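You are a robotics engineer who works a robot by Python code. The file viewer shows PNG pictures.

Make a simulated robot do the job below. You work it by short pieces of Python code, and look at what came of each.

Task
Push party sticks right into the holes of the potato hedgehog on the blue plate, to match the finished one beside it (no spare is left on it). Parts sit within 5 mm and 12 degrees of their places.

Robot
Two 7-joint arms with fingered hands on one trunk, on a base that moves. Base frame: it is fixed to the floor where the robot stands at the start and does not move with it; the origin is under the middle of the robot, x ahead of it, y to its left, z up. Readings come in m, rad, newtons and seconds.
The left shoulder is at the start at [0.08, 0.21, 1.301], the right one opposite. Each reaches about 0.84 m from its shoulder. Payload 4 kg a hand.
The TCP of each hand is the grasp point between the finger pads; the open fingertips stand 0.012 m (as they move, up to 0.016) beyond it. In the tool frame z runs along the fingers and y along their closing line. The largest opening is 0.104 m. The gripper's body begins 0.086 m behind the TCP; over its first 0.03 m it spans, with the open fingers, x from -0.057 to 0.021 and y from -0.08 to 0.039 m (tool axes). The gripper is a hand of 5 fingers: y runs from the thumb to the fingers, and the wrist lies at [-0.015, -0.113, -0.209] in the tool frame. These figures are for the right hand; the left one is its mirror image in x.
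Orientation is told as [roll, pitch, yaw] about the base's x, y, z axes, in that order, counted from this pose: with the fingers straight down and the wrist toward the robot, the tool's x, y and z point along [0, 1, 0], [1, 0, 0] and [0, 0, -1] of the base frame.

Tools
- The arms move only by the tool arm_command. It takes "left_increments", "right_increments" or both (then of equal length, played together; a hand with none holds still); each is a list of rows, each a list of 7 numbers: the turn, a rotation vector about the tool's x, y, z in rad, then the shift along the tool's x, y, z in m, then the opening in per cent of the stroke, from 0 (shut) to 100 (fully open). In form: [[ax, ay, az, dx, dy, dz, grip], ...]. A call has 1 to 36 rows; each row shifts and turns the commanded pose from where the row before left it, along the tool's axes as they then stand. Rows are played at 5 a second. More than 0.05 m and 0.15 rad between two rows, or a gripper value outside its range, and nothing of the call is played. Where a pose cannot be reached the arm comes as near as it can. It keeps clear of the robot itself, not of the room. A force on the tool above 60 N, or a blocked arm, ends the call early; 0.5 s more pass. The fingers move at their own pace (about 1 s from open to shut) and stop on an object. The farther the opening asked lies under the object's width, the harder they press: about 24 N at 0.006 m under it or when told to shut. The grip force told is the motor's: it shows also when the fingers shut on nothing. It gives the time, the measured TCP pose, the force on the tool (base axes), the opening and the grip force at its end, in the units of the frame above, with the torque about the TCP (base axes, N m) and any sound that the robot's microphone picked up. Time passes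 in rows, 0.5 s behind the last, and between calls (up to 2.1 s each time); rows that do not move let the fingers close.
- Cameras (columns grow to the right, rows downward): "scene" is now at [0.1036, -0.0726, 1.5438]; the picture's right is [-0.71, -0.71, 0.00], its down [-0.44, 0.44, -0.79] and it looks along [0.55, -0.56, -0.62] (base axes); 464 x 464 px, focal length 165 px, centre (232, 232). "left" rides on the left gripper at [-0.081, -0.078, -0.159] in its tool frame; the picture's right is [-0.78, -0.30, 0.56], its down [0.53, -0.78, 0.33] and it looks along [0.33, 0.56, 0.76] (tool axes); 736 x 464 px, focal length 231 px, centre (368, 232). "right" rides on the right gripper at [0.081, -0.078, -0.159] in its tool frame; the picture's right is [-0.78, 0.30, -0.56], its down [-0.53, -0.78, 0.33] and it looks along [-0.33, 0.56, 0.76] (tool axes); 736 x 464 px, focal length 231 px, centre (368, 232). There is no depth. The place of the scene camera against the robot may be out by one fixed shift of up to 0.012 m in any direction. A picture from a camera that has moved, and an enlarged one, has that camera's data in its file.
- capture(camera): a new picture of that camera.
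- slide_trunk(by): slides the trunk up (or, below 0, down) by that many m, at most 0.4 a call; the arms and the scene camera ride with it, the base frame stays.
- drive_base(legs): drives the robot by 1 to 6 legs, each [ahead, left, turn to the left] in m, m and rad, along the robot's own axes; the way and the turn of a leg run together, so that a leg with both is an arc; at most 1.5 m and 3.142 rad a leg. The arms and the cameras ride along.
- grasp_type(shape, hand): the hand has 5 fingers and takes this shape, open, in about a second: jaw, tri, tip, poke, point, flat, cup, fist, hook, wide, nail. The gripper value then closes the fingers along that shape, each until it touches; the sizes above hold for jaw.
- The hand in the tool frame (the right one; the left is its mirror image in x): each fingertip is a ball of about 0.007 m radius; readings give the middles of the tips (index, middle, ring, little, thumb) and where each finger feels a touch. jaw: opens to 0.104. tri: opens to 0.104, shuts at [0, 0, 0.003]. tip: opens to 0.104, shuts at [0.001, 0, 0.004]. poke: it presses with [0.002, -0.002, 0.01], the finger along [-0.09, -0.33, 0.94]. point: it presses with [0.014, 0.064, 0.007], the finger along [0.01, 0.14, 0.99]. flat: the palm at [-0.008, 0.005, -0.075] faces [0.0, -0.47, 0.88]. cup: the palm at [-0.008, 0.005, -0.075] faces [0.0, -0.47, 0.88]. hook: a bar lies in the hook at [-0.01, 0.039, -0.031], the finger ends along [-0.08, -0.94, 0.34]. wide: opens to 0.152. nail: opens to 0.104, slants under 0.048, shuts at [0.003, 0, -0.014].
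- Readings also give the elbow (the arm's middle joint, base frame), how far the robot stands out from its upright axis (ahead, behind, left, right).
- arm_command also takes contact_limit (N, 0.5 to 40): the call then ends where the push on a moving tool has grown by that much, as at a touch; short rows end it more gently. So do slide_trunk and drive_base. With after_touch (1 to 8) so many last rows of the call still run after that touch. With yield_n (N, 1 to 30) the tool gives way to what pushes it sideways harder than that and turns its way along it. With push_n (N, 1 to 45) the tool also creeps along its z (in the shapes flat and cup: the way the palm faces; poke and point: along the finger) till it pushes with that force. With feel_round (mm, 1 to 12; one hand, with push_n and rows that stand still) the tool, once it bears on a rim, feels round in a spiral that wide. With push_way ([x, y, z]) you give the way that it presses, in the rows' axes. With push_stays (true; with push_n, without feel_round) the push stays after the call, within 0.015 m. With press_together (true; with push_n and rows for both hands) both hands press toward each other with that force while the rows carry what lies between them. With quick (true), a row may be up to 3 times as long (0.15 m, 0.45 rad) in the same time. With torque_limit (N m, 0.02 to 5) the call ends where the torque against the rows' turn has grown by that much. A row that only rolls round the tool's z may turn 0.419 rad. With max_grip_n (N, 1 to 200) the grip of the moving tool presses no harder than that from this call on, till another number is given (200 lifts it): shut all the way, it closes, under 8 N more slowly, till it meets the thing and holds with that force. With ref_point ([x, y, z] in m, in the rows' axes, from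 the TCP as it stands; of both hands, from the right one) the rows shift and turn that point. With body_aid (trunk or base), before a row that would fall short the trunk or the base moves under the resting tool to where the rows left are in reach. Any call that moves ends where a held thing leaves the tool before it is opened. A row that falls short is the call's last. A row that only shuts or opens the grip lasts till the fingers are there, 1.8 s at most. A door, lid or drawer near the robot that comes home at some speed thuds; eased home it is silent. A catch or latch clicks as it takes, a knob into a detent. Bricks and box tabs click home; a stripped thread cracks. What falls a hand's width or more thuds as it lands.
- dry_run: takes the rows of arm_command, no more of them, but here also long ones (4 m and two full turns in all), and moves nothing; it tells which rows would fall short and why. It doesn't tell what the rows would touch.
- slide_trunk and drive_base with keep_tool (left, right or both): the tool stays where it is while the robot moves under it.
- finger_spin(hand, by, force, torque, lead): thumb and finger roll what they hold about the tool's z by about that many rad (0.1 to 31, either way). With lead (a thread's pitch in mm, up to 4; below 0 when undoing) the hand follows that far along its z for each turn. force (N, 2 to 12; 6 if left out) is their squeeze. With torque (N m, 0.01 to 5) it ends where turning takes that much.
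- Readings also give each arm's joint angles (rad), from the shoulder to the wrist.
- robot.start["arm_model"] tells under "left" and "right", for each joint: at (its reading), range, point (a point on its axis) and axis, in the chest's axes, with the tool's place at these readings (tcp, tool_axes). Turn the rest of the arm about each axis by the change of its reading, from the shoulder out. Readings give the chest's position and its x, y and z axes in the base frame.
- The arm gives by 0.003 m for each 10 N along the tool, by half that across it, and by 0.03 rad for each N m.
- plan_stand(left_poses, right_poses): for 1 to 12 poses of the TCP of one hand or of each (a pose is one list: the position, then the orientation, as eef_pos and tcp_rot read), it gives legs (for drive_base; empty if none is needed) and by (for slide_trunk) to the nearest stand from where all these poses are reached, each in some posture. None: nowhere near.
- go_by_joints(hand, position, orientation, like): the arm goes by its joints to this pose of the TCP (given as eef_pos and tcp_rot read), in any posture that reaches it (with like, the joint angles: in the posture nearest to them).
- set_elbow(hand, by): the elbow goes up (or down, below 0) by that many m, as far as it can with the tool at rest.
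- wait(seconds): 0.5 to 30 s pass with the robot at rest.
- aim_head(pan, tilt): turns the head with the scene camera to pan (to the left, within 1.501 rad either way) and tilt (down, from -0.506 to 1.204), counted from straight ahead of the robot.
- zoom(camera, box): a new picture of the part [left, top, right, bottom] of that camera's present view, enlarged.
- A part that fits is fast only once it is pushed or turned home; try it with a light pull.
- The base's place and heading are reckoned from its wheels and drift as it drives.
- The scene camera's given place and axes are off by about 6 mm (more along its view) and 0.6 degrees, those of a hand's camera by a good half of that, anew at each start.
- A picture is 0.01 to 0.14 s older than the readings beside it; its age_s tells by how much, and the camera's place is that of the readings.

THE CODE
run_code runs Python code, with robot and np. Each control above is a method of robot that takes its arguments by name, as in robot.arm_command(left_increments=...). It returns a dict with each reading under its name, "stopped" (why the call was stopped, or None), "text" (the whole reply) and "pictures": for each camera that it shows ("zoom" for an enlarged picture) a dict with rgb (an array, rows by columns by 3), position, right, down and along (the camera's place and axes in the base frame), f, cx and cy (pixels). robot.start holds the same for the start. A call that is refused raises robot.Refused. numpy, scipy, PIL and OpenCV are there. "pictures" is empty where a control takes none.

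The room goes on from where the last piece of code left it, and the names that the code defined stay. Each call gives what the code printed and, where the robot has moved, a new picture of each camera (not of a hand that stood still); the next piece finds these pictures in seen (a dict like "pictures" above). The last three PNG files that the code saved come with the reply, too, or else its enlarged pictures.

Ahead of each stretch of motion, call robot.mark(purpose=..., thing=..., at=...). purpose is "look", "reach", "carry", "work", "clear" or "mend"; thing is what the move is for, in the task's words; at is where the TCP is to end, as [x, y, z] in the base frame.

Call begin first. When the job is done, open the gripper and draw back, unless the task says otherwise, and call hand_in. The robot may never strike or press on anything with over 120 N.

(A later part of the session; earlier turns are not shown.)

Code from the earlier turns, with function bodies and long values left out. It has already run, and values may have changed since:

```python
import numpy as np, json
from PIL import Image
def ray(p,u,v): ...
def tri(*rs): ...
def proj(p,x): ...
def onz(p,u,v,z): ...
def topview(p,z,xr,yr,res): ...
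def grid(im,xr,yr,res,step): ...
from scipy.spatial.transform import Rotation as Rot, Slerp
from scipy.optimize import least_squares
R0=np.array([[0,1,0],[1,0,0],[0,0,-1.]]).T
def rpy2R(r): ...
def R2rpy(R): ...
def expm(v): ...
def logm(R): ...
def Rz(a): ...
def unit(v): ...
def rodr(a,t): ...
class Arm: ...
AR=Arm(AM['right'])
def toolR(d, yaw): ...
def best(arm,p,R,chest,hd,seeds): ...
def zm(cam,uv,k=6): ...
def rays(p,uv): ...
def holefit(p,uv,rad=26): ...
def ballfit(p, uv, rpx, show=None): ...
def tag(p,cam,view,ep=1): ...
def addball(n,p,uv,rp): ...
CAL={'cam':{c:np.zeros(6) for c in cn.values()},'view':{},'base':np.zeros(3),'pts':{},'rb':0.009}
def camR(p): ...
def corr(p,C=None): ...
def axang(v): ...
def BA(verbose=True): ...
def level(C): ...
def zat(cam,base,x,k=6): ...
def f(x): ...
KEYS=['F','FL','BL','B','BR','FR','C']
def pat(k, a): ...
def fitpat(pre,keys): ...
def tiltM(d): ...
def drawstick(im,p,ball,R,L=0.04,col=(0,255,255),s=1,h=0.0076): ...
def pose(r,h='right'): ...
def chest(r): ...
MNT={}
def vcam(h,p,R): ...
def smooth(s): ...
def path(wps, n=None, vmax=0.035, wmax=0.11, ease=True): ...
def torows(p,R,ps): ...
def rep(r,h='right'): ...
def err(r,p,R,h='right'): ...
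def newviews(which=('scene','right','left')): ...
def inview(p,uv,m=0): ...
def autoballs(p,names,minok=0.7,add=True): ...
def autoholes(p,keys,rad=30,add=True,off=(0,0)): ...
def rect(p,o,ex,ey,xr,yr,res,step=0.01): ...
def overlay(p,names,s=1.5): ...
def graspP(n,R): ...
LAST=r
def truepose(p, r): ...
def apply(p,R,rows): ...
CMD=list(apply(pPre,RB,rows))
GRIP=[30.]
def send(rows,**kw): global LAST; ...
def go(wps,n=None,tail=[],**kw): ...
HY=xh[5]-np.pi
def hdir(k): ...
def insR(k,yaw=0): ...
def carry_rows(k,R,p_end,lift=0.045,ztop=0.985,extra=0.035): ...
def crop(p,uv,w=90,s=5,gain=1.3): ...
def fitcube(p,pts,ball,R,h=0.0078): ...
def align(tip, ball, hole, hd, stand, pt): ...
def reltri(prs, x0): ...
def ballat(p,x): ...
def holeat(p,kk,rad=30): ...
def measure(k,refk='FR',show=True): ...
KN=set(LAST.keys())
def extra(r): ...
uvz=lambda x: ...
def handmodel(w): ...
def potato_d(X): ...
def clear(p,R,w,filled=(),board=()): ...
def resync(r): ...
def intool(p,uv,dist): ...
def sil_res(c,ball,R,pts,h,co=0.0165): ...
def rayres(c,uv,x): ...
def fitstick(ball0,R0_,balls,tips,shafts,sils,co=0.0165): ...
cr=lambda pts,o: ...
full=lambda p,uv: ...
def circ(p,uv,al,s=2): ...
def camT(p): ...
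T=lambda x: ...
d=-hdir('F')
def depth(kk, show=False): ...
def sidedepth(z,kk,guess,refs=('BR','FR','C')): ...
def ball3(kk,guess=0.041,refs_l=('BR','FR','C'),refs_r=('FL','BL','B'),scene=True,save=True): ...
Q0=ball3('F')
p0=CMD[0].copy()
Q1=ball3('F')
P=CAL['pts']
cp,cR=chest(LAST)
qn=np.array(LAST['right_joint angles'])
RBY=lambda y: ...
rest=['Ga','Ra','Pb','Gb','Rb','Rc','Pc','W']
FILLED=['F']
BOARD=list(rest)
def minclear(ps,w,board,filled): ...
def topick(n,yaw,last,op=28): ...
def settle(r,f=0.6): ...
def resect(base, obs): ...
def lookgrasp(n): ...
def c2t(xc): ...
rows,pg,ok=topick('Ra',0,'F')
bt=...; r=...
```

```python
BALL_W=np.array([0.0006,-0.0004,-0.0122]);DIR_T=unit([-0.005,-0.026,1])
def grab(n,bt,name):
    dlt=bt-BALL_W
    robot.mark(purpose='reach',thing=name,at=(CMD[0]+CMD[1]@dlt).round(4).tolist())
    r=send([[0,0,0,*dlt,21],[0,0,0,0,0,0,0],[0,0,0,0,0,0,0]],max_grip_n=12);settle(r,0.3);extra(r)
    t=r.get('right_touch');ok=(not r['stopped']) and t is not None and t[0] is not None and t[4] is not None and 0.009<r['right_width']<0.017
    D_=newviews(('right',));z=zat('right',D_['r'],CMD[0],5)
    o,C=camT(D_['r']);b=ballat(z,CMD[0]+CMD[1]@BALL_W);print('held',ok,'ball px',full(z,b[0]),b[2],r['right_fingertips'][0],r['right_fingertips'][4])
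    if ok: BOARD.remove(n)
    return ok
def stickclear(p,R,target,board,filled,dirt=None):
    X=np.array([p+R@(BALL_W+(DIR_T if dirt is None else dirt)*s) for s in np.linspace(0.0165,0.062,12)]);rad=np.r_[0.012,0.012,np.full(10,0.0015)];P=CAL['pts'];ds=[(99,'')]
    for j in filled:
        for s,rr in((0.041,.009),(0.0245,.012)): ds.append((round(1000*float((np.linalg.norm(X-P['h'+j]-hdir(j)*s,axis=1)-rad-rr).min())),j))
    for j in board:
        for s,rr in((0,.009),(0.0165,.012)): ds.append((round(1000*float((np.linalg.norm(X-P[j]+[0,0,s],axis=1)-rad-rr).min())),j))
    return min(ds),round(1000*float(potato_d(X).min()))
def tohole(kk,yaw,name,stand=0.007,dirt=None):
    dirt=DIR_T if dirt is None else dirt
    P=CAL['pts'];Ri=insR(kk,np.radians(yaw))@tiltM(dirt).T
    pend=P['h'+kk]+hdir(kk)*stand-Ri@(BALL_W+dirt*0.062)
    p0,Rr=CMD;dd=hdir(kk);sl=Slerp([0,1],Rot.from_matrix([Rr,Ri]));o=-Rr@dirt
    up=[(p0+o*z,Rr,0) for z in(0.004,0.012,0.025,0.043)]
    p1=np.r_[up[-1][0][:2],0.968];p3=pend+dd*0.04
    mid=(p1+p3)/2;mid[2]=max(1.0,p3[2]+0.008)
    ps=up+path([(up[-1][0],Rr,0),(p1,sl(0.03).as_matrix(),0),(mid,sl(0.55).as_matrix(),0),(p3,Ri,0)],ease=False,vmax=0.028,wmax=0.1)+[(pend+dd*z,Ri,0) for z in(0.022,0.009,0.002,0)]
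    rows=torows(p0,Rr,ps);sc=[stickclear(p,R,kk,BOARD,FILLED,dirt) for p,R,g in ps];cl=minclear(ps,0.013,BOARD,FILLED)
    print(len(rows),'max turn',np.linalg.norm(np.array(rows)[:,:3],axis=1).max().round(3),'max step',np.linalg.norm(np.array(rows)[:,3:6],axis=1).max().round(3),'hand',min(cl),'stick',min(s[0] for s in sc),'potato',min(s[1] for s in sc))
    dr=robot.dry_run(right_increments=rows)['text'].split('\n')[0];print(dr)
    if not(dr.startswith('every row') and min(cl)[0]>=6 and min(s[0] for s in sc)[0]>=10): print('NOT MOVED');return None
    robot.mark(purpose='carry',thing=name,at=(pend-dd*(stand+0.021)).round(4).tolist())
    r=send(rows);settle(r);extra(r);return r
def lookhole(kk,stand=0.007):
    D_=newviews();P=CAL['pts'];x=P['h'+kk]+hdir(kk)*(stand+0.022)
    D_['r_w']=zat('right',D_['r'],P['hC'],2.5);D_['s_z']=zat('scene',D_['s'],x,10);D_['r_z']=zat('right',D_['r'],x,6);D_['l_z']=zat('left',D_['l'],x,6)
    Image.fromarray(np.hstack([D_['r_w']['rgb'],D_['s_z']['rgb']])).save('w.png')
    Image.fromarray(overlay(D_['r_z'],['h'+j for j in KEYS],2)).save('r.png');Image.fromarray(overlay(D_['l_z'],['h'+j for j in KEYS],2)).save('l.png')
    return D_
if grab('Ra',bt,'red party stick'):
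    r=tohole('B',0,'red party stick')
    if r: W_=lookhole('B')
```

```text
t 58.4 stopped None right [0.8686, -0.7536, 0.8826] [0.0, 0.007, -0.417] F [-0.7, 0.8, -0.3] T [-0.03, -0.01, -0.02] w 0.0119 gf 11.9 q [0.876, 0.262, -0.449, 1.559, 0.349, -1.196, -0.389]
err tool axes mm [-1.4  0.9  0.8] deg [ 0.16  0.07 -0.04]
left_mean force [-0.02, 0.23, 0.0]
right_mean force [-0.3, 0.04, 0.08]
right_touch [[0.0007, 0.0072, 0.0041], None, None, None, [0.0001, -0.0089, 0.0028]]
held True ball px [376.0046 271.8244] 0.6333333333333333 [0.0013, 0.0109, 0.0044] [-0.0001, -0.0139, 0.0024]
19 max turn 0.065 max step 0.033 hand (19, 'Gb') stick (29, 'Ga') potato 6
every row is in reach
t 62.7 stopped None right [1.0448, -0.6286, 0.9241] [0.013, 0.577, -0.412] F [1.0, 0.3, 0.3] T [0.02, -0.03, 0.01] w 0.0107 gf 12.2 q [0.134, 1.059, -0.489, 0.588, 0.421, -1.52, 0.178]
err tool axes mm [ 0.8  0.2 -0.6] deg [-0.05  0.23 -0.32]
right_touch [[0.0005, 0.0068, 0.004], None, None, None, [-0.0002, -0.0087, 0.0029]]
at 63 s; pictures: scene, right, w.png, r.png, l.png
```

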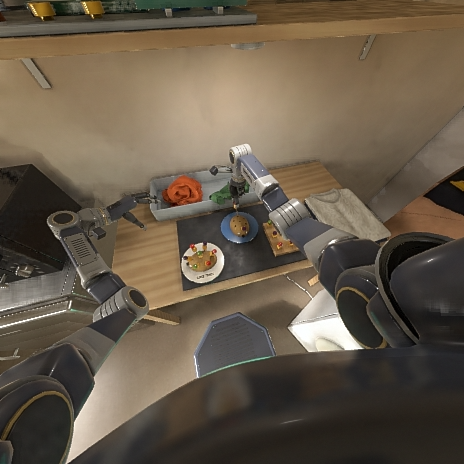

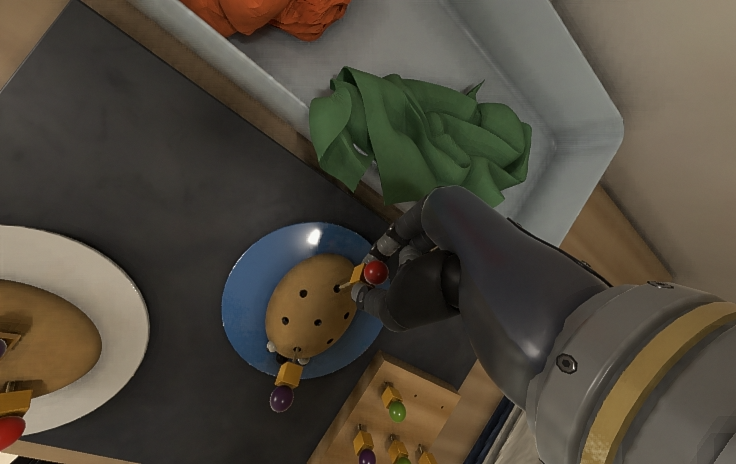

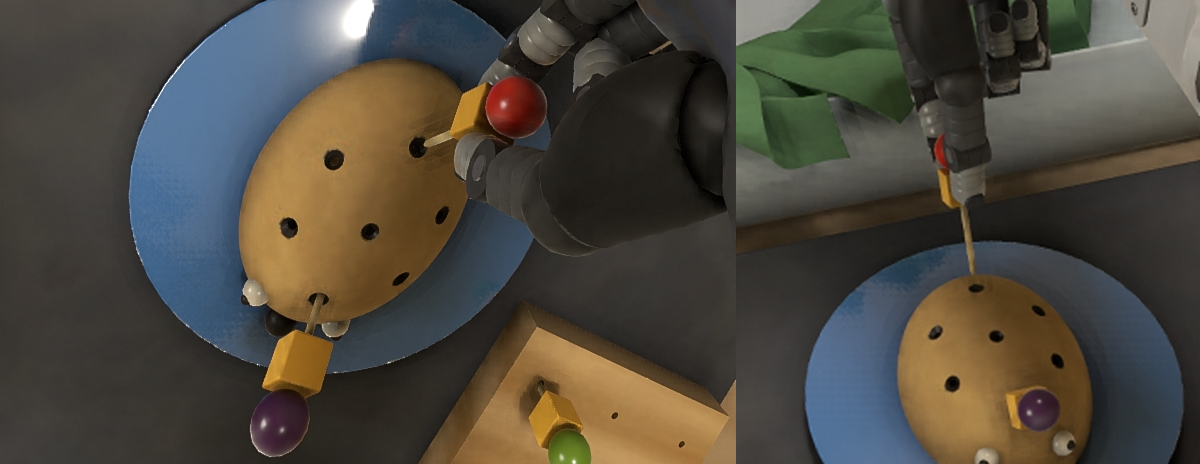

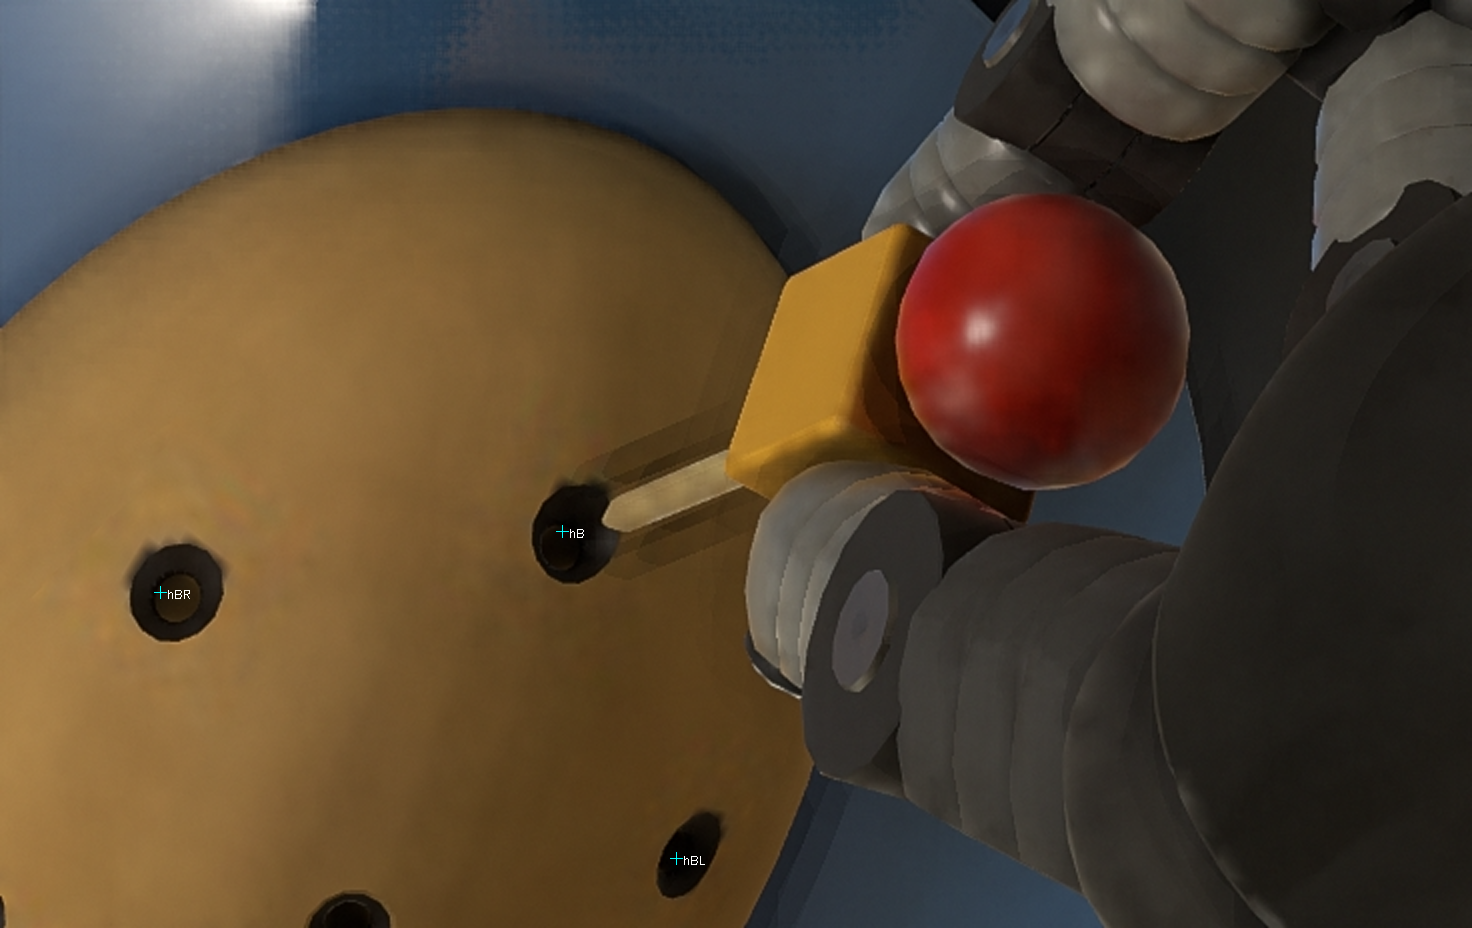

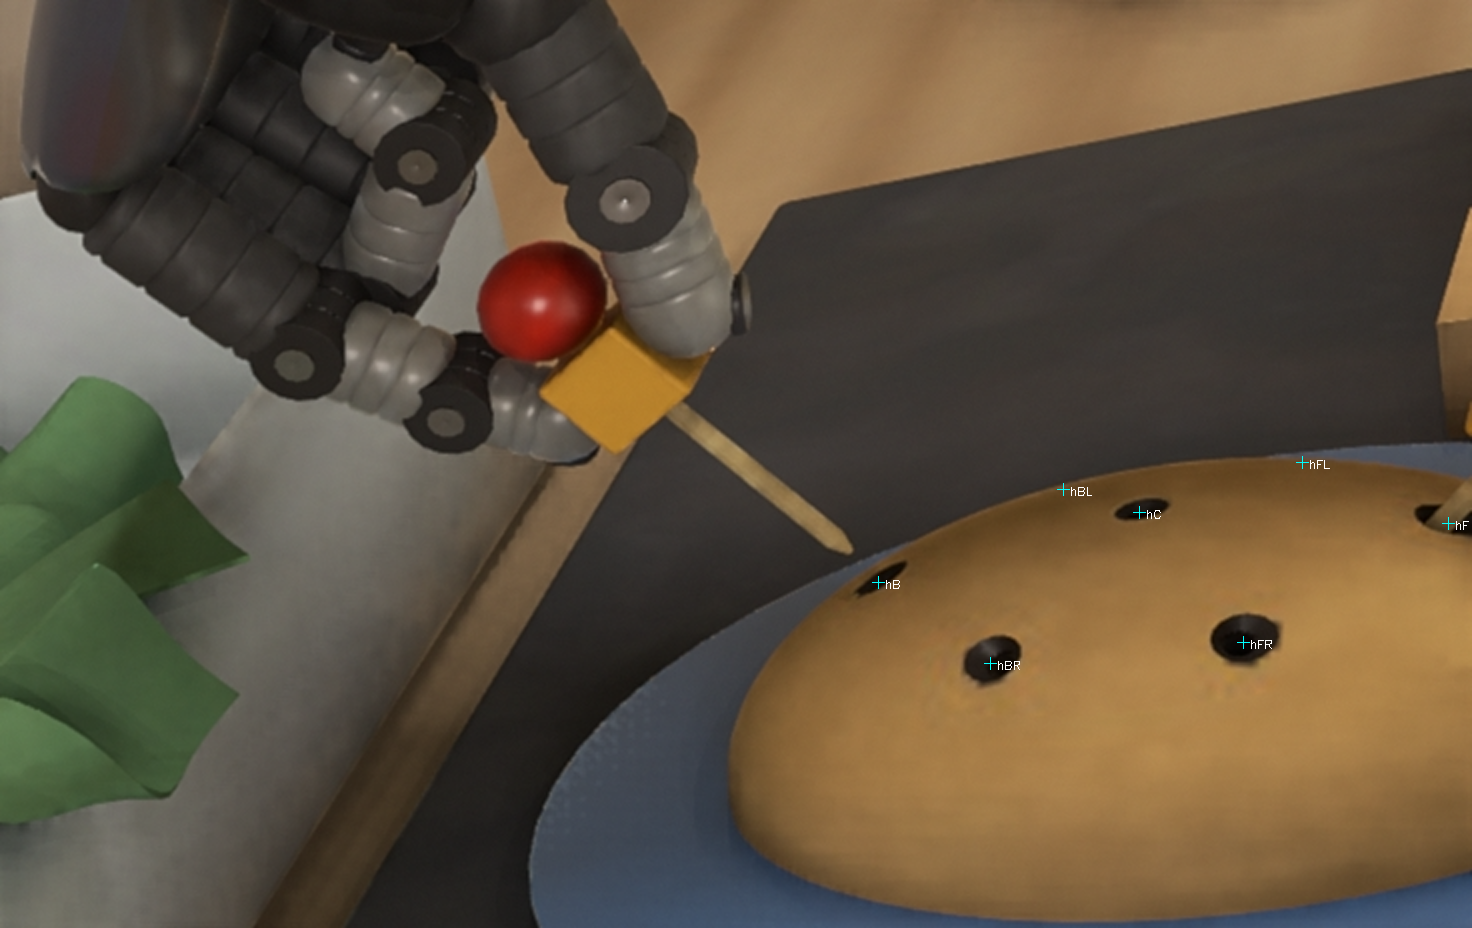

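```python
def holeobs(p,keys,rad,maxoff=14):
    out=[]
    for j in keys:
        uv=proj(corr(p),CAL['pts']['h'+j])
        if not inview(p,uv,rad*0.8): continue
        q,dq,e=holeat(p,j,rad)
        if e is not None and np.linalg.norm(dq)<maxoff and e[1]<rad*1.9: out.append(('h'+j,p,q));print('  ',p['view'],j,dq.round(1),e)
    return out
def solve(D_,kk,rh,lh,sh,tips,ballv=('r_z','l_z'),stand=0.007):
    P=CAL['pts']
    o=holeobs(D_['r_w'],rh,18)+holeobs(D_['r_z'],rh,36)
    D_['r_f']=zat('right',D_['r'],P['Gb'],2.5)
    for j in BOARD:
        p=D_['r_f'];c=corr(p);w=P[j]-c['position']
        if w@c['along']>0.5*np.linalg.norm(w) and inview(p,proj(c,P[j]),30):
            b=ballat(p,P[j])
            if b[2]>0.75 and abs(np.sin(b[1])*np.linalg.norm(w)-0.0093)<0.0005 and np.linalg.norm(b[0]-proj(c,P[j]))<10: o.append((j,p,b[0]))
    print('right',resect(D_['r'],o).cost.round(1),len(o),CAL['view'][D_['r']['view']])
    print('left',resect(D_['l'],holeobs(D_['l_z'],lh,30)).cost.round(1))
    if sh: print('scene',resect(D_['s'],holeobs(D_['s_z'],sh,16,6)).cost.round(1))
    tip,e=tri(*[ray(corr(D_[a]),*uv) for a,uv in tips.items()])
    pr_,Rr=pose(LAST);b0=pr_+Rr@BALL_W;bs_=[ballat(D_[a],b0) for a in ballv]
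    ball,e2=tri(*[ray(corr(D_[a]),*b[0]) for a,b in zip(ballv,bs_)])
    Rk=insR(kk);o_,C_=camT(D_['r'])
    print('tip rel hole',(Rk.T@(tip-P['h'+kk])*1000).round(2),e,'ball',(Rk.T@(ball-P['h'+kk])*1000).round(2),e2,[round(b[2],2) for b in bs_],'len %.1f'%(1000*np.linalg.norm(tip-ball)))
    print('in tool: ball',(c2t(C_.T@(ball-o_))*1000).round(2),'tip',(c2t(C_.T@(tip-o_))*1000).round(2),'ball px',full(D_['r_z'],bs_[0][0]).round(2))
    return tip,ball
tip,ball=solve(W_,'B',['BR','FR','C','BL','FL'],['BR','FR','C'],['BR','FR','C','FL'],{'r_z':(300.5,260),'l_z':(425.5,276),'s_z':(237,274.5)})
```

```text
27r BR [ 3.1 -0.5] (19.9, 21.5)
   27r FR [ 3.4 -0.4] (17.4, 20.7)
   27r C [ 3.1 -0.4] (15.9, 18.4)
   27r BL [ 2.8 -0.8] (9.9, 19.6)
   27r FL [ 2.9 -0.3] (7.4, 18.4)
   27r BR [ 7.6 -1. ] (47.3, 51.7)
   27r BL [ 6.4 -1.9] (24.1, 48.3)
right 1.0 8 [-0.0007  0.0001 -0.0002 -0.0001 -0.0013  0.0009]
   27l BR [ 0.8 -1.6] (22.6, 30.5)
   27l FR [ 1.  -1.5] (25.3, 34.4)
   27l C [ 1.  -1.6] (9.9, 27.2)
left 0.0
   27s BR [0.8 0.1] (10.5, 16.3)
   27s FR [1.1 0.2] (14.3, 16.7)
   27s C [0.8 0.1] (11.4, 14.5)
   27s FL [ 0.9 -0.1] (10.5, 16.0)
scene 0.0
tip rel hole [ 0.93 -0.99 -6.99] [0.0, 0.0004, 0.0004] ball [  0.78  -0.36 -68.43] [0.0, 0.0] [0.84, 0.89] len 61.4
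in tool: ball [  0.73  -0.71 -11.58] tip [ 0.32 -2.84 49.83] ball px [376.28 272.59]
at 63 s; pictures: 214_zoom.png
```

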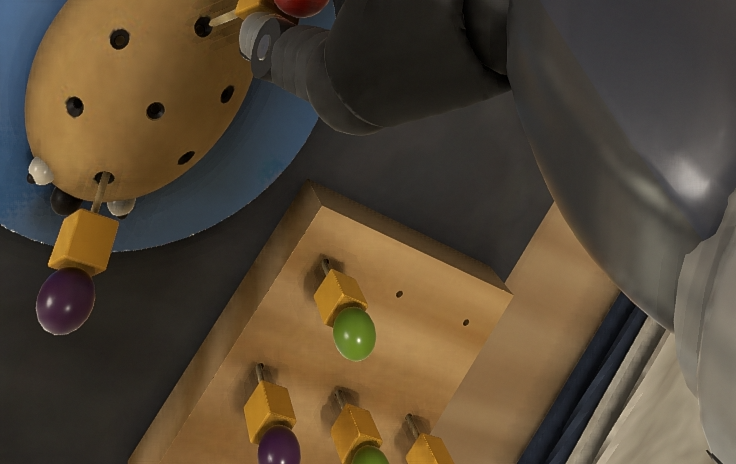

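```python
def insert(kk,tip,ball,name,over=0.0,limit=2.5):
    P=CAL['pts'];dd=-hdir(kk);h=P['h'+kk];o=tip-h;lat=-(o-dd*(o@dd));s0=-(o@dd)
    ax=np.cross(unit(tip-ball),dd);dR=expm(ax);p0,Rr=CMD
    pa=tip+lat+dR@(p0-tip);trav=-((ball-h)@dd)-0.0408
    zs=[s0*0.3,s0*0.65,s0-0.0003,s0+0.002,s0+0.0045,s0+0.008,s0+0.012,s0+0.016,trav-0.002,trav]+([trav+z for z in np.arange(0.0015,over+1e-4,0.0015)] if over else [])
    ps=[(p0+(pa-p0)*(0.8 if i==0 else 1)+dd*z,dR@Rr,0) for i,z in enumerate(zs)]
    robot.mark(purpose='work',thing=name,at=(pa+dd*trav).round(4).tolist())
    P0=pose(LAST)[0]
    r=send(torows(p0,Rr,ps),contact_limit=limit)
    if r['stopped']: CMD[:]=pose(r)
    print('went',(insR(kk).T@(pose(r)[0]-P0)*1000).round(1),'of',round(trav*1000,1),'F',(insR(kk).T@np.array(r['right_force'])).round(1));return r
_send=send
def send(rows,**kw):
    global LAST
    r=robot.arm_command(right_increments=[[float(x) for x in w] for w in rows],**kw);LAST=r
    CMD[:]=apply(CMD[0],CMD[1],rows);GRIP[0]=rows[-1][6];rep(r);err(r,*CMD)
    for a in r:
        if a.startswith('right') and('touch' in a or 'mean' in a): print(a,r[a])
        elif a not in KN and not a.startswith('stopped') and 'mean' not in a: print('NEW',a,r[a])
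    return r
def extra(r): pass
r=insert('B',tip,ball,'red party stick')
z=depth('B');sidedepth(z,'B',0.041)
```

```text
t 64.9 stopped None right [1.0288, -0.6231, 0.9008] [0.009, 0.567, -0.416] F [-1.3, 0.9, 0.0] T [0.01, 0.0, 0.0] w 0.0106 gf 12.1 q [0.161, 0.967, -0.499, 0.689, 0.396, -1.51, 0.197]
err tool axes mm [-0.3 -1.1  0.9] deg [-0.01  0.13  0.07]
right_touch [[0.001, 0.0072, 0.0036], None, None, None, [0.0002, -0.0096, 0.0036]]
went [-1.5 -0.6 28.7] of 27.6 F [ 0.3 -1.3  0.9]
ball along axis 41.2 mm, off 0.2 mm, ok 0.96 shift [ 0.  -1.3]
at 65 s; pictures: scene, right, 217_zoom.png
```

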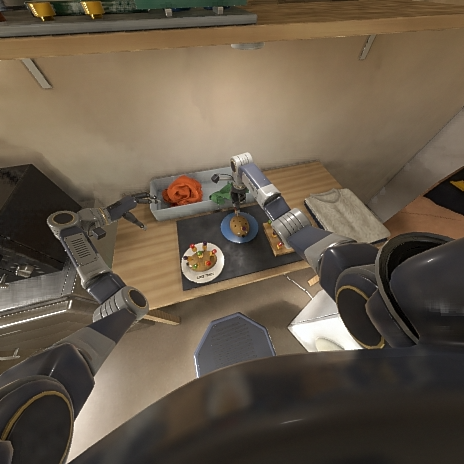

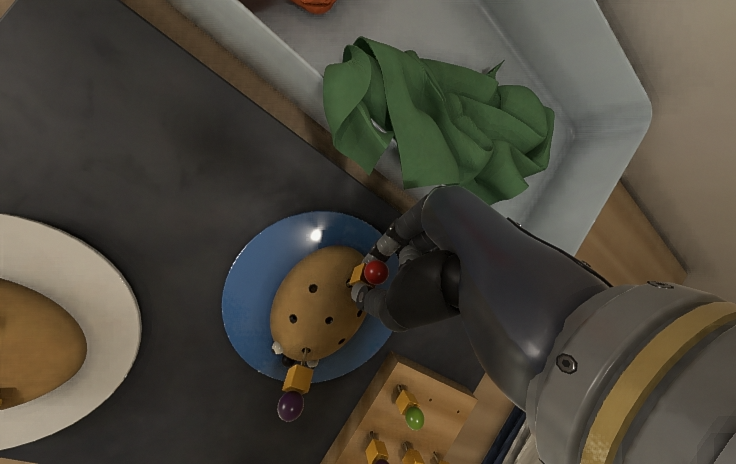

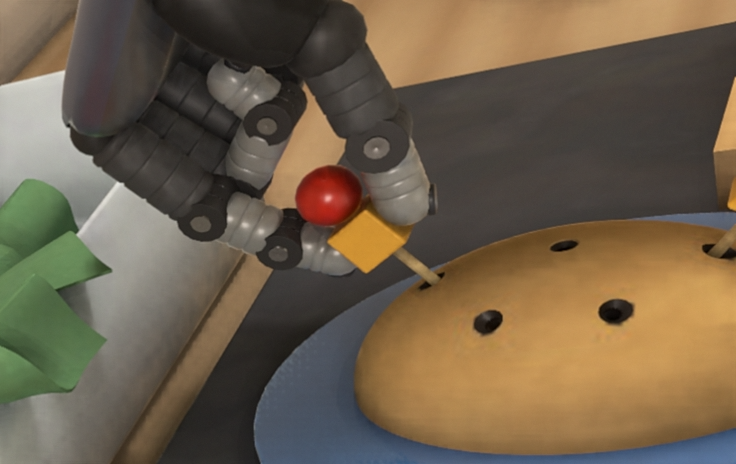

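```python
k='B';d=-hdir(k);Rk=insR(k);SEAT=CMD[0].copy();P0=pose(LAST)[0]
ps=[(SEAT+d*z,CMD[1],0) for z in(0.002,0.004,0.006,0.0075,0.009,0.009,0.009,0.009)]
r=send(torows(CMD[0],CMD[1],ps),contact_limit=16)
print('went',(Rk.T@(pose(r)[0]-P0)*1000).round(1),'F',Rk.T@np.array(r.get('right_mean force',r['right_force'])),r['right_fingertips'])
z=depth('B');sidedepth(z,'B',0.041)
```

```text
t 66.7 stopped None right [1.0287, -0.6221, 0.8992] [0.008, 0.559, -0.412] F [5.0, -1.7, 10.3] T [0.0, 0.01, 0.0] w 0.0107 gf 11.9 q [0.164, 0.955, -0.499, 0.702, 0.393, -1.503, 0.199]
err tool axes mm [ 0.6 -0.3 -6.5] deg [-0.46 -0.05 -0.13]
right_mean force [3.78, -1.87, 10.01]
right_touch [[0.0008, 0.0076, 0.0035], None, None, None, [-0.0004, -0.0091, 0.0025]]
went [0.9 0.5 1.6] F [ -0.1681  -2.2159 -10.6324] [[0.0013, 0.0109, 0.0044], [-0.008, -0.002, -0.0582], [-0.0255, -0.005, -0.0649], [-0.0371, -0.0058, -0.0697], [0.0003, -0.0141, 0.003]]
ball along axis 39.8 mm, off 1.0 mm, ok 0.97 shift [-0.7  3.6]
at 67 s; pictures: scene, 221_zoom.png
```

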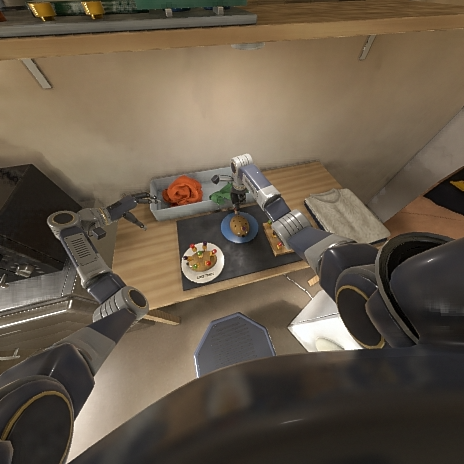

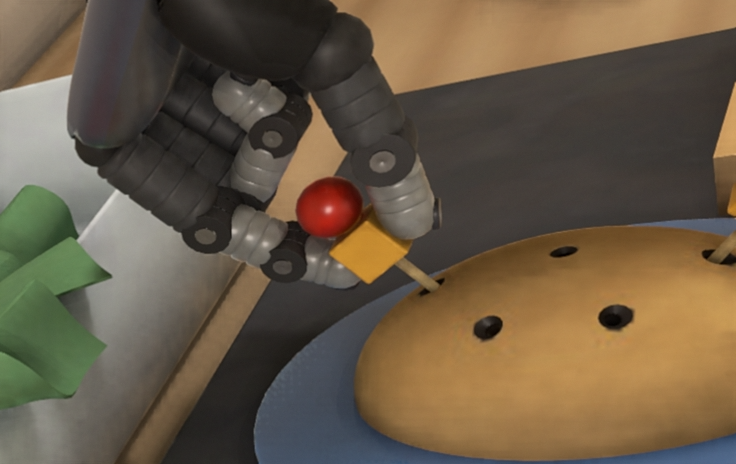

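```python
ps=[(SEAT+d*z,CMD[1],0) for z in(0.011,0.0125,0.0125,0.0125,0.0125)]
r=send(torows(CMD[0],CMD[1],ps),contact_limit=8)
if r['stopped']: CMD[:]=pose(r)
print('F',Rk.T@np.array(r.get('right_mean force',r['right_force'])))
z=depth('B');sidedepth(z,'B',0.040)
ps=[(SEAT+d*z,CMD[1],0) for z in(0.008,0.004,0.0015,0.0005,0.0005,0.0005,0.0005,0.0005)]
r=send(torows(CMD[0],CMD[1],ps))
print('went',(Rk.T@(pose(r)[0]-P0)*1000).round(1),'F',Rk.T@np.array(r.get('right_mean force',r['right_force'])))
z=depth('B');sidedepth(z,'B',0.040)
```

```text
t 67.9 stopped None right [1.0286, -0.6224, 0.8966] [0.01, 0.554, -0.412] F [4.9, -2.8, 13.2] T [0.05, 0.09, -0.01] w 0.011 gf 12.1 q [0.166, 0.949, -0.499, 0.707, 0.391, -1.499, 0.197]
err tool axes mm [ 0.2  1.2 -7.8] deg [-0.75  0.07 -0.13]
right_mean force [5.04, -1.89, 13.67]
right_touch [[0.001, 0.0058, 0.0044], None, None, None, [-0.0005, -0.0099, 0.0032]]
F [  0.3271  -3.34   -14.3031]
ball along axis 39.9 mm, off 1.2 mm, ok 0.90 shift [0.3 4. ]
t 69.6 stopped None right [1.0288, -0.6229, 0.9001] [0.009, 0.565, -0.416] F [-0.4, -0.6, 0.2] T [-0.03, -0.03, 0.03] w 0.0105 gf 12.0 q [0.162, 0.963, -0.497, 0.691, 0.394, -1.508, 0.195]
err tool axes mm [-0.2 -0.8  1. ] deg [-0.12  0.13  0.07]
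right_mean force [0.07, 0.0, -0.09]
right_touch [[0.0011, 0.0063, 0.0046], None, None, None, [-0.0001, -0.0097, 0.0031]]
went [0.2 0.3 0.6] F [0.0284 0.1038 0.0378]
ball along axis 41.0 mm, off 0.2 mm, ok 0.91 shift [-0.3  4. ]
at 70 s; pictures: scene, 225_zoom.png, 228_zoom.png
```

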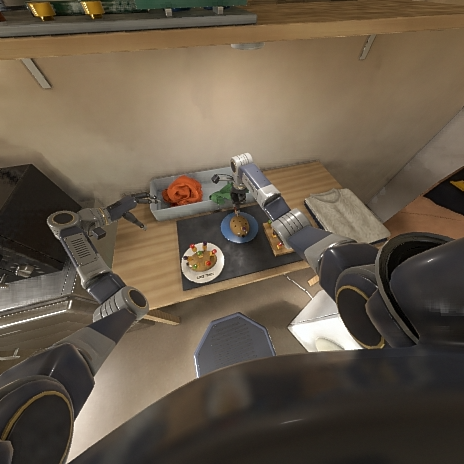

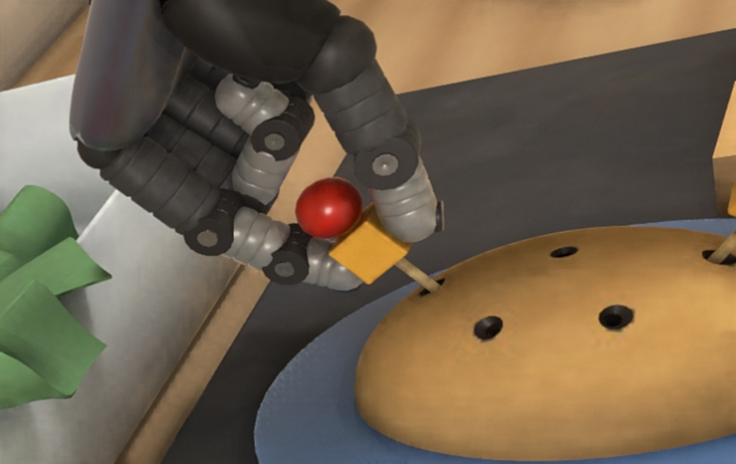

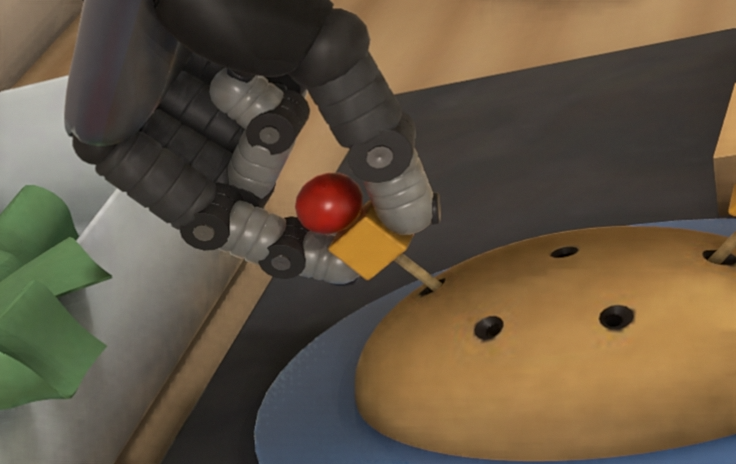

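```python
def release(kk,name,dz=0.0):
    d=-hdir(kk);p0=CMD[0]+d*dz
    robot.mark(purpose='clear',thing=name,at=(p0+CMD[1][:,2]*-0.055).round(4).tolist())
    r=send(torows(CMD[0],CMD[1],[(p0,CMD[1],0)]*(1 if abs(dz)>1e-4 else 0)+[(p0,CMD[1],26)]));settle(r,0.5);FILLED.append(kk);return r
def nextpick(n,yaw,last,name):
    rows,pg,ok=topick(n,yaw,last)
    if not ok: print('NOT MOVED');return None
    robot.mark(purpose='reach',thing=name,at=pg.round(4).tolist())
    r=send(rows);settle(r);return lookgrasp(n)
r=release('B','red party stick',0.0012);print(r['right_width'])
if r['right_width']>0.022:
    res=nextpick('Rc',0,'B','red party stick')
    z=depth('B');sidedepth(z,'B',0.040)
```

```text
t 71.3 stopped None right [1.0283, -0.6217, 0.8994] [0.009, 0.565, -0.416] F [0.1, 0.5, 0.8] T [0.04, -0.01, 0.0] w 0.0267 gf 0.0 q [0.161, 0.96, -0.497, 0.695, 0.393, -1.506, 0.197]
err tool axes mm [ 0.7 -1.1  0.9] deg [-0.12  0.13  0.07]
0.0267
19 max turn 0.053 max step 0.034 clear (9, 'Pb') (28, 'B')
every row is in reach
t 75.6 stopped None right [0.7779, -0.6522, 0.8833] [-0.004, 0.004, -0.421] F [0.3, -0.7, -0.1] T [-0.05, -0.03, 0.02] w 0.0286 gf 0.1 q [1.011, -0.241, -0.386, 1.993, 0.276, -1.236, -0.634]
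err tool axes mm [ 2.2 -0.2 -2. ] deg [ 0.23 -0.23  0.13]
used ['Ga', 'Rc', 'W'] cost 1.4 view [ 0.0003 -0.0002  0.0005 -0.003  -0.     -0.0007]
ball in tool mm [ -0.7047   0.327  -10.4314]
ball along axis 40.0 mm, off 1.8 mm, ok 0.88 shift [0.4 3.7]
at 76 s; pictures: scene, right, 234_zoom.png, 235_zoom.png, 237_zoom.png
```

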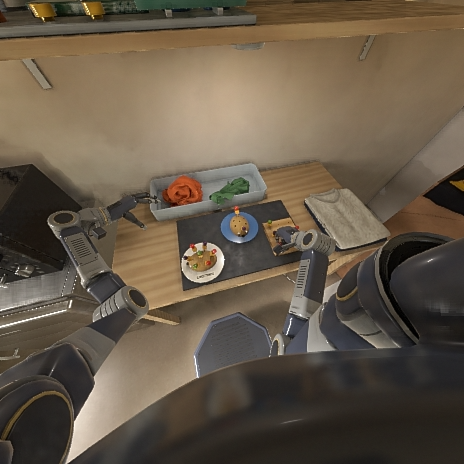

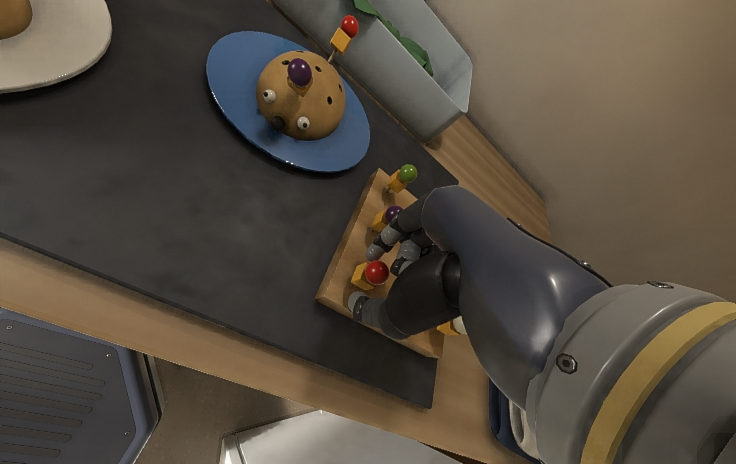

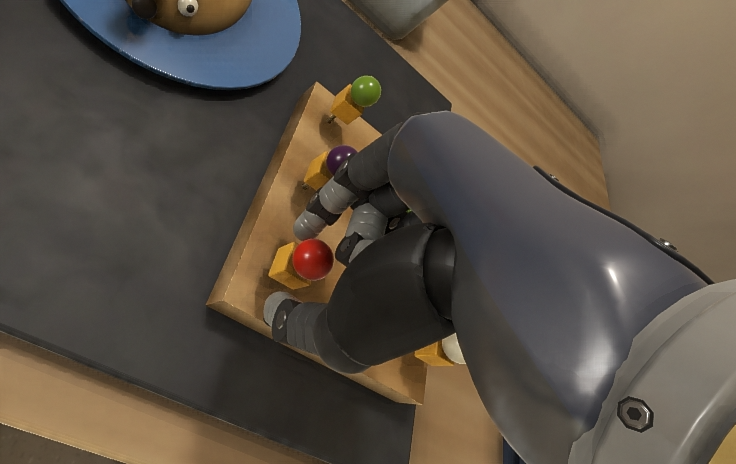

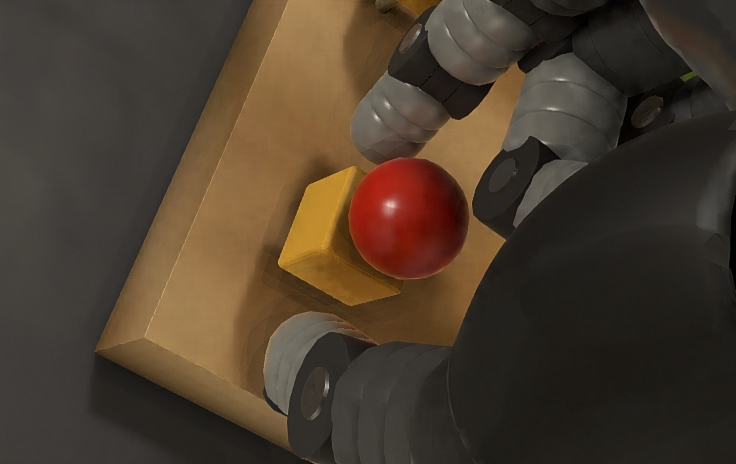

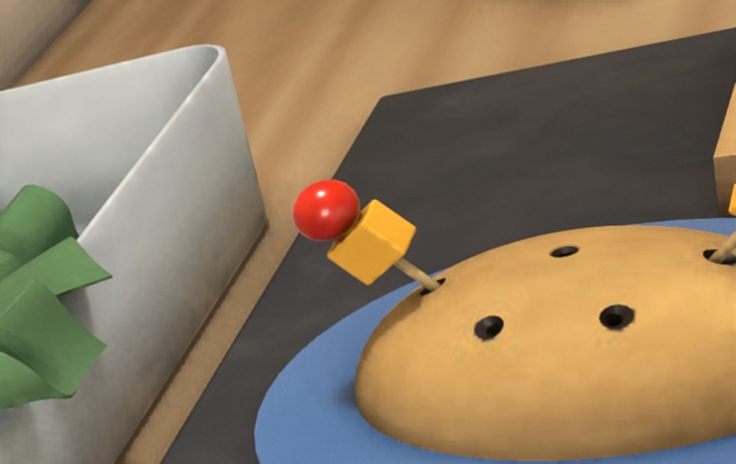

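```python
DIR_T=unit([-0.006,-0.030,1])
bt=res[0]
if grab('Rc',bt,'red party stick'):
    r=tohole('BL',0,'red party stick')
    if r: W_=lookhole('BL')
```

```text
t 77.4 stopped None right [0.7764, -0.6541, 0.8811] [-0.004, 0.002, -0.421] F [1.2, -0.2, -0.1] T [0.0, -0.03, -0.03] w 0.0114 gf 12.4 q [1.011, -0.237, -0.38, 1.986, 0.281, -1.23, -0.639]
err tool axes mm [-0.2 -1.4 -0.4] deg [-0.02 -0.09  0.05]
right_mean force [0.85, -0.34, 0.21]
right_touch [[0.0014, 0.0078, 0.004], None, None, None, [0.0008, -0.008, 0.0015]]
held True ball px [376.284  272.2652] 0.7333333333333333 [0.0008, 0.0126, 0.0043] [-0.0006, -0.0139, 0.0028]
18 max turn 0.071 max step 0.035 hand (16, 'Pb') stick (29, 'Pc') potato 7
every row is in reach
t 81.4 stopped None right [0.9889, -0.6623, 0.9232] [0.512, 0.235, -0.367] F [0.2, 0.4, 0.1] T [-0.01, -0.01, 0.01] w 0.0112 gf 12.0 q [0.565, 0.628, -0.396, 1.169, 0.73, -1.386, 0.026]
err tool axes mm [-0.6  0.5  0.2] deg [-0.25 -0.18  0.04]
right_touch [[0.0017, 0.0067, 0.0035], None, None, None, [0.0002, -0.007, 0.0028]]
at 81 s; pictures: scene, right, w.png, r.png, l.png
```

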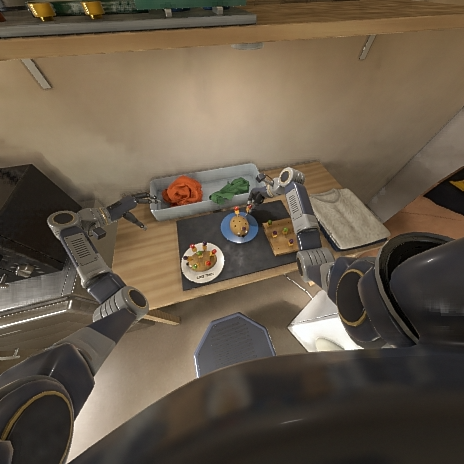

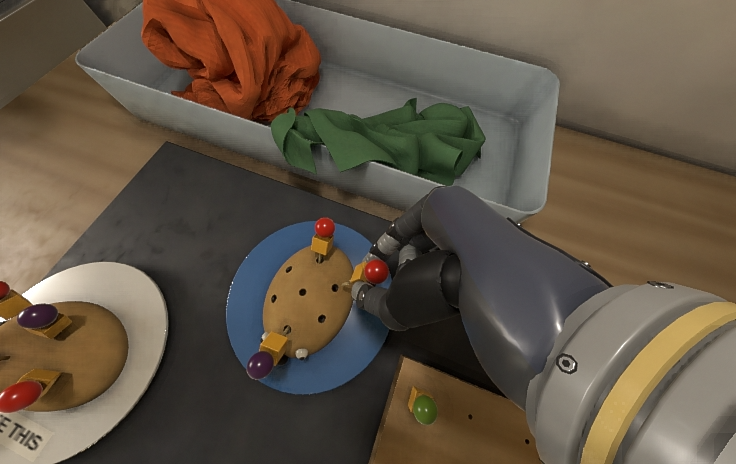

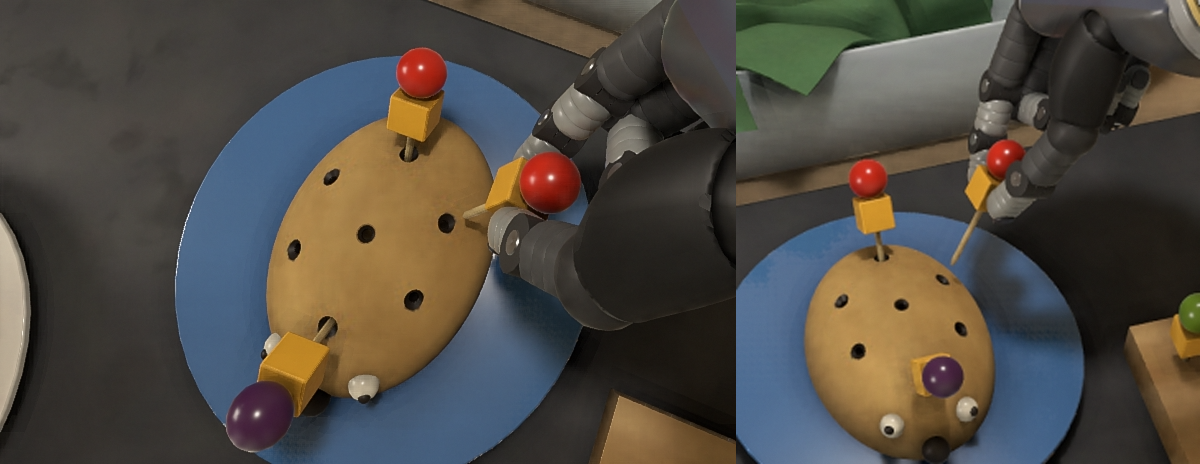

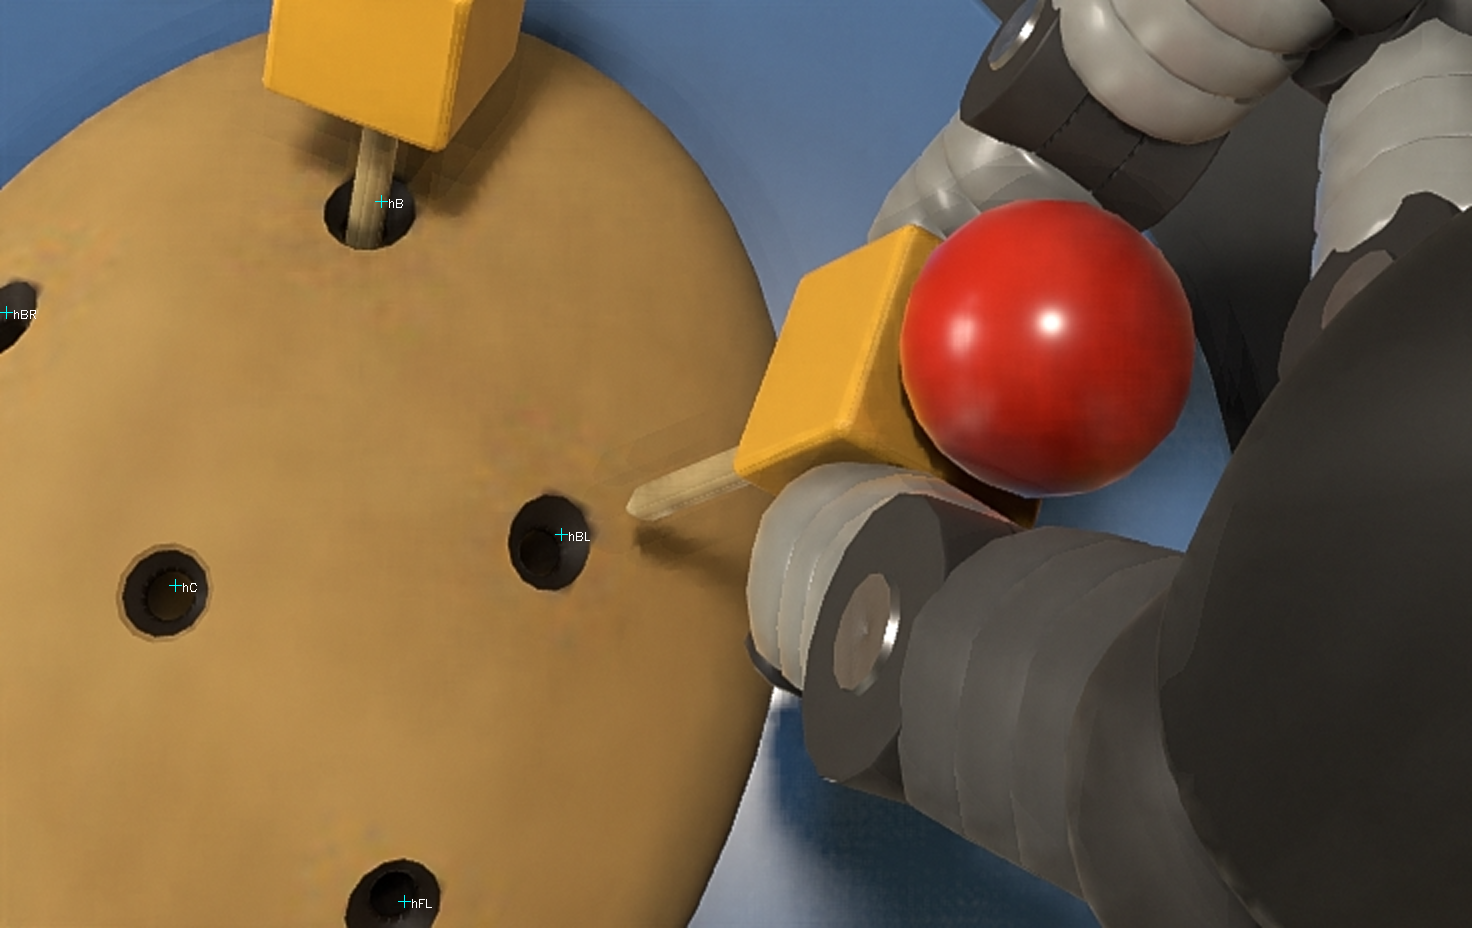

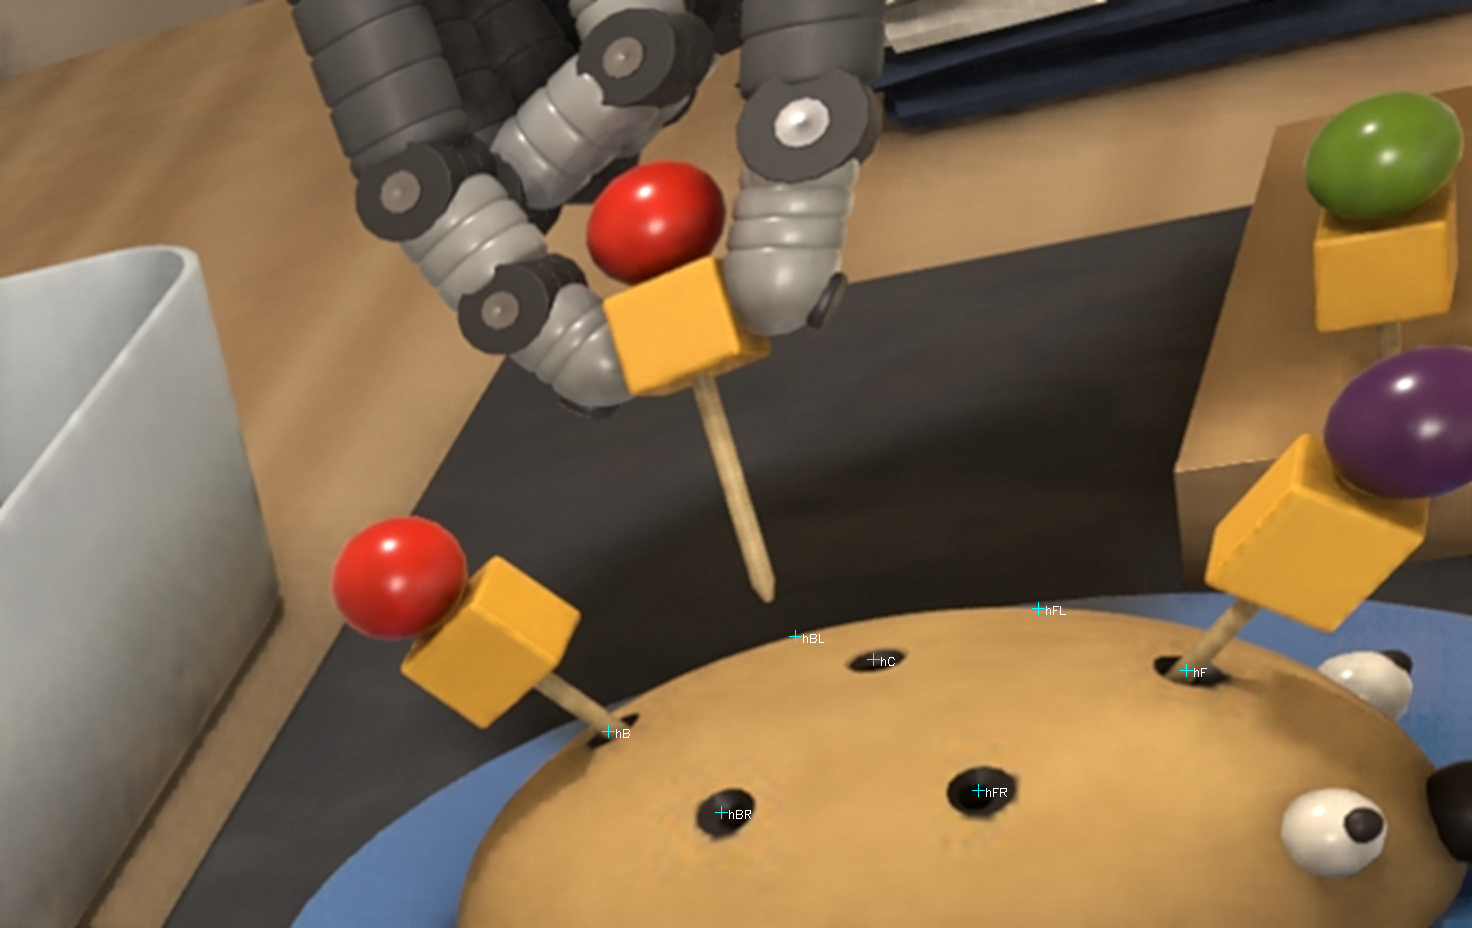

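```python
tip,ball=solve(W_,'BL',['BR','FR','C','BL','FL'],['BR','FR','C'],['BR','FR','C','FL'],{'r_z':(313.5,255.5),'l_z':(384.7,301),'s_z':(215.5,265)})
```

```text
35r BR [-1.8  1.6] (10.1, 18.1)
   35r FR [-1.8  1.4] (12.3, 20.8)
   35r C [-2.2  1.7] (17.4, 19.1)
   35r BL [-2.2  1.3] (17.1, 20.4)
   35r FL [-2.4  1.8] (17.4, 21.9)
   35r C [-5.1  4. ] (41.2, 45.3)
   35r BL [-5.6  3.7] (41.4, 49.0)
right 1.7 8 [ 0.0008 -0.0007 -0.0005  0.0007  0.0001 -0.0017]
   35l BR [1.5 0.6] (23.0, 30.9)
   35l FR [1.7 0.7] (25.6, 34.6)
   35l C [1.3 0.7] (10.0, 27.5)
left 0.0
   35s BR [0.7 0.7] (10.4, 16.2)
   35s FR [0.8 0.7] (13.8, 16.2)
   35s C [0.8 0.5] (11.4, 13.7)
   35s FL [1.  0.5] (10.3, 15.7)
scene 0.0
tip rel hole [-2.49  2.77 -7.17] [0.0002, 0.0002, 0.0003] ball [ -0.45  -0.09 -69.23] [0.0, 0.0] [0.71, 0.77] len 62.2
in tool: ball [  1.34  -0.57 -12.58] tip [-0.88  0.26 49.54] ball px [376.48 271.76]
at 81 s; pictures: 252_zoom.png
```

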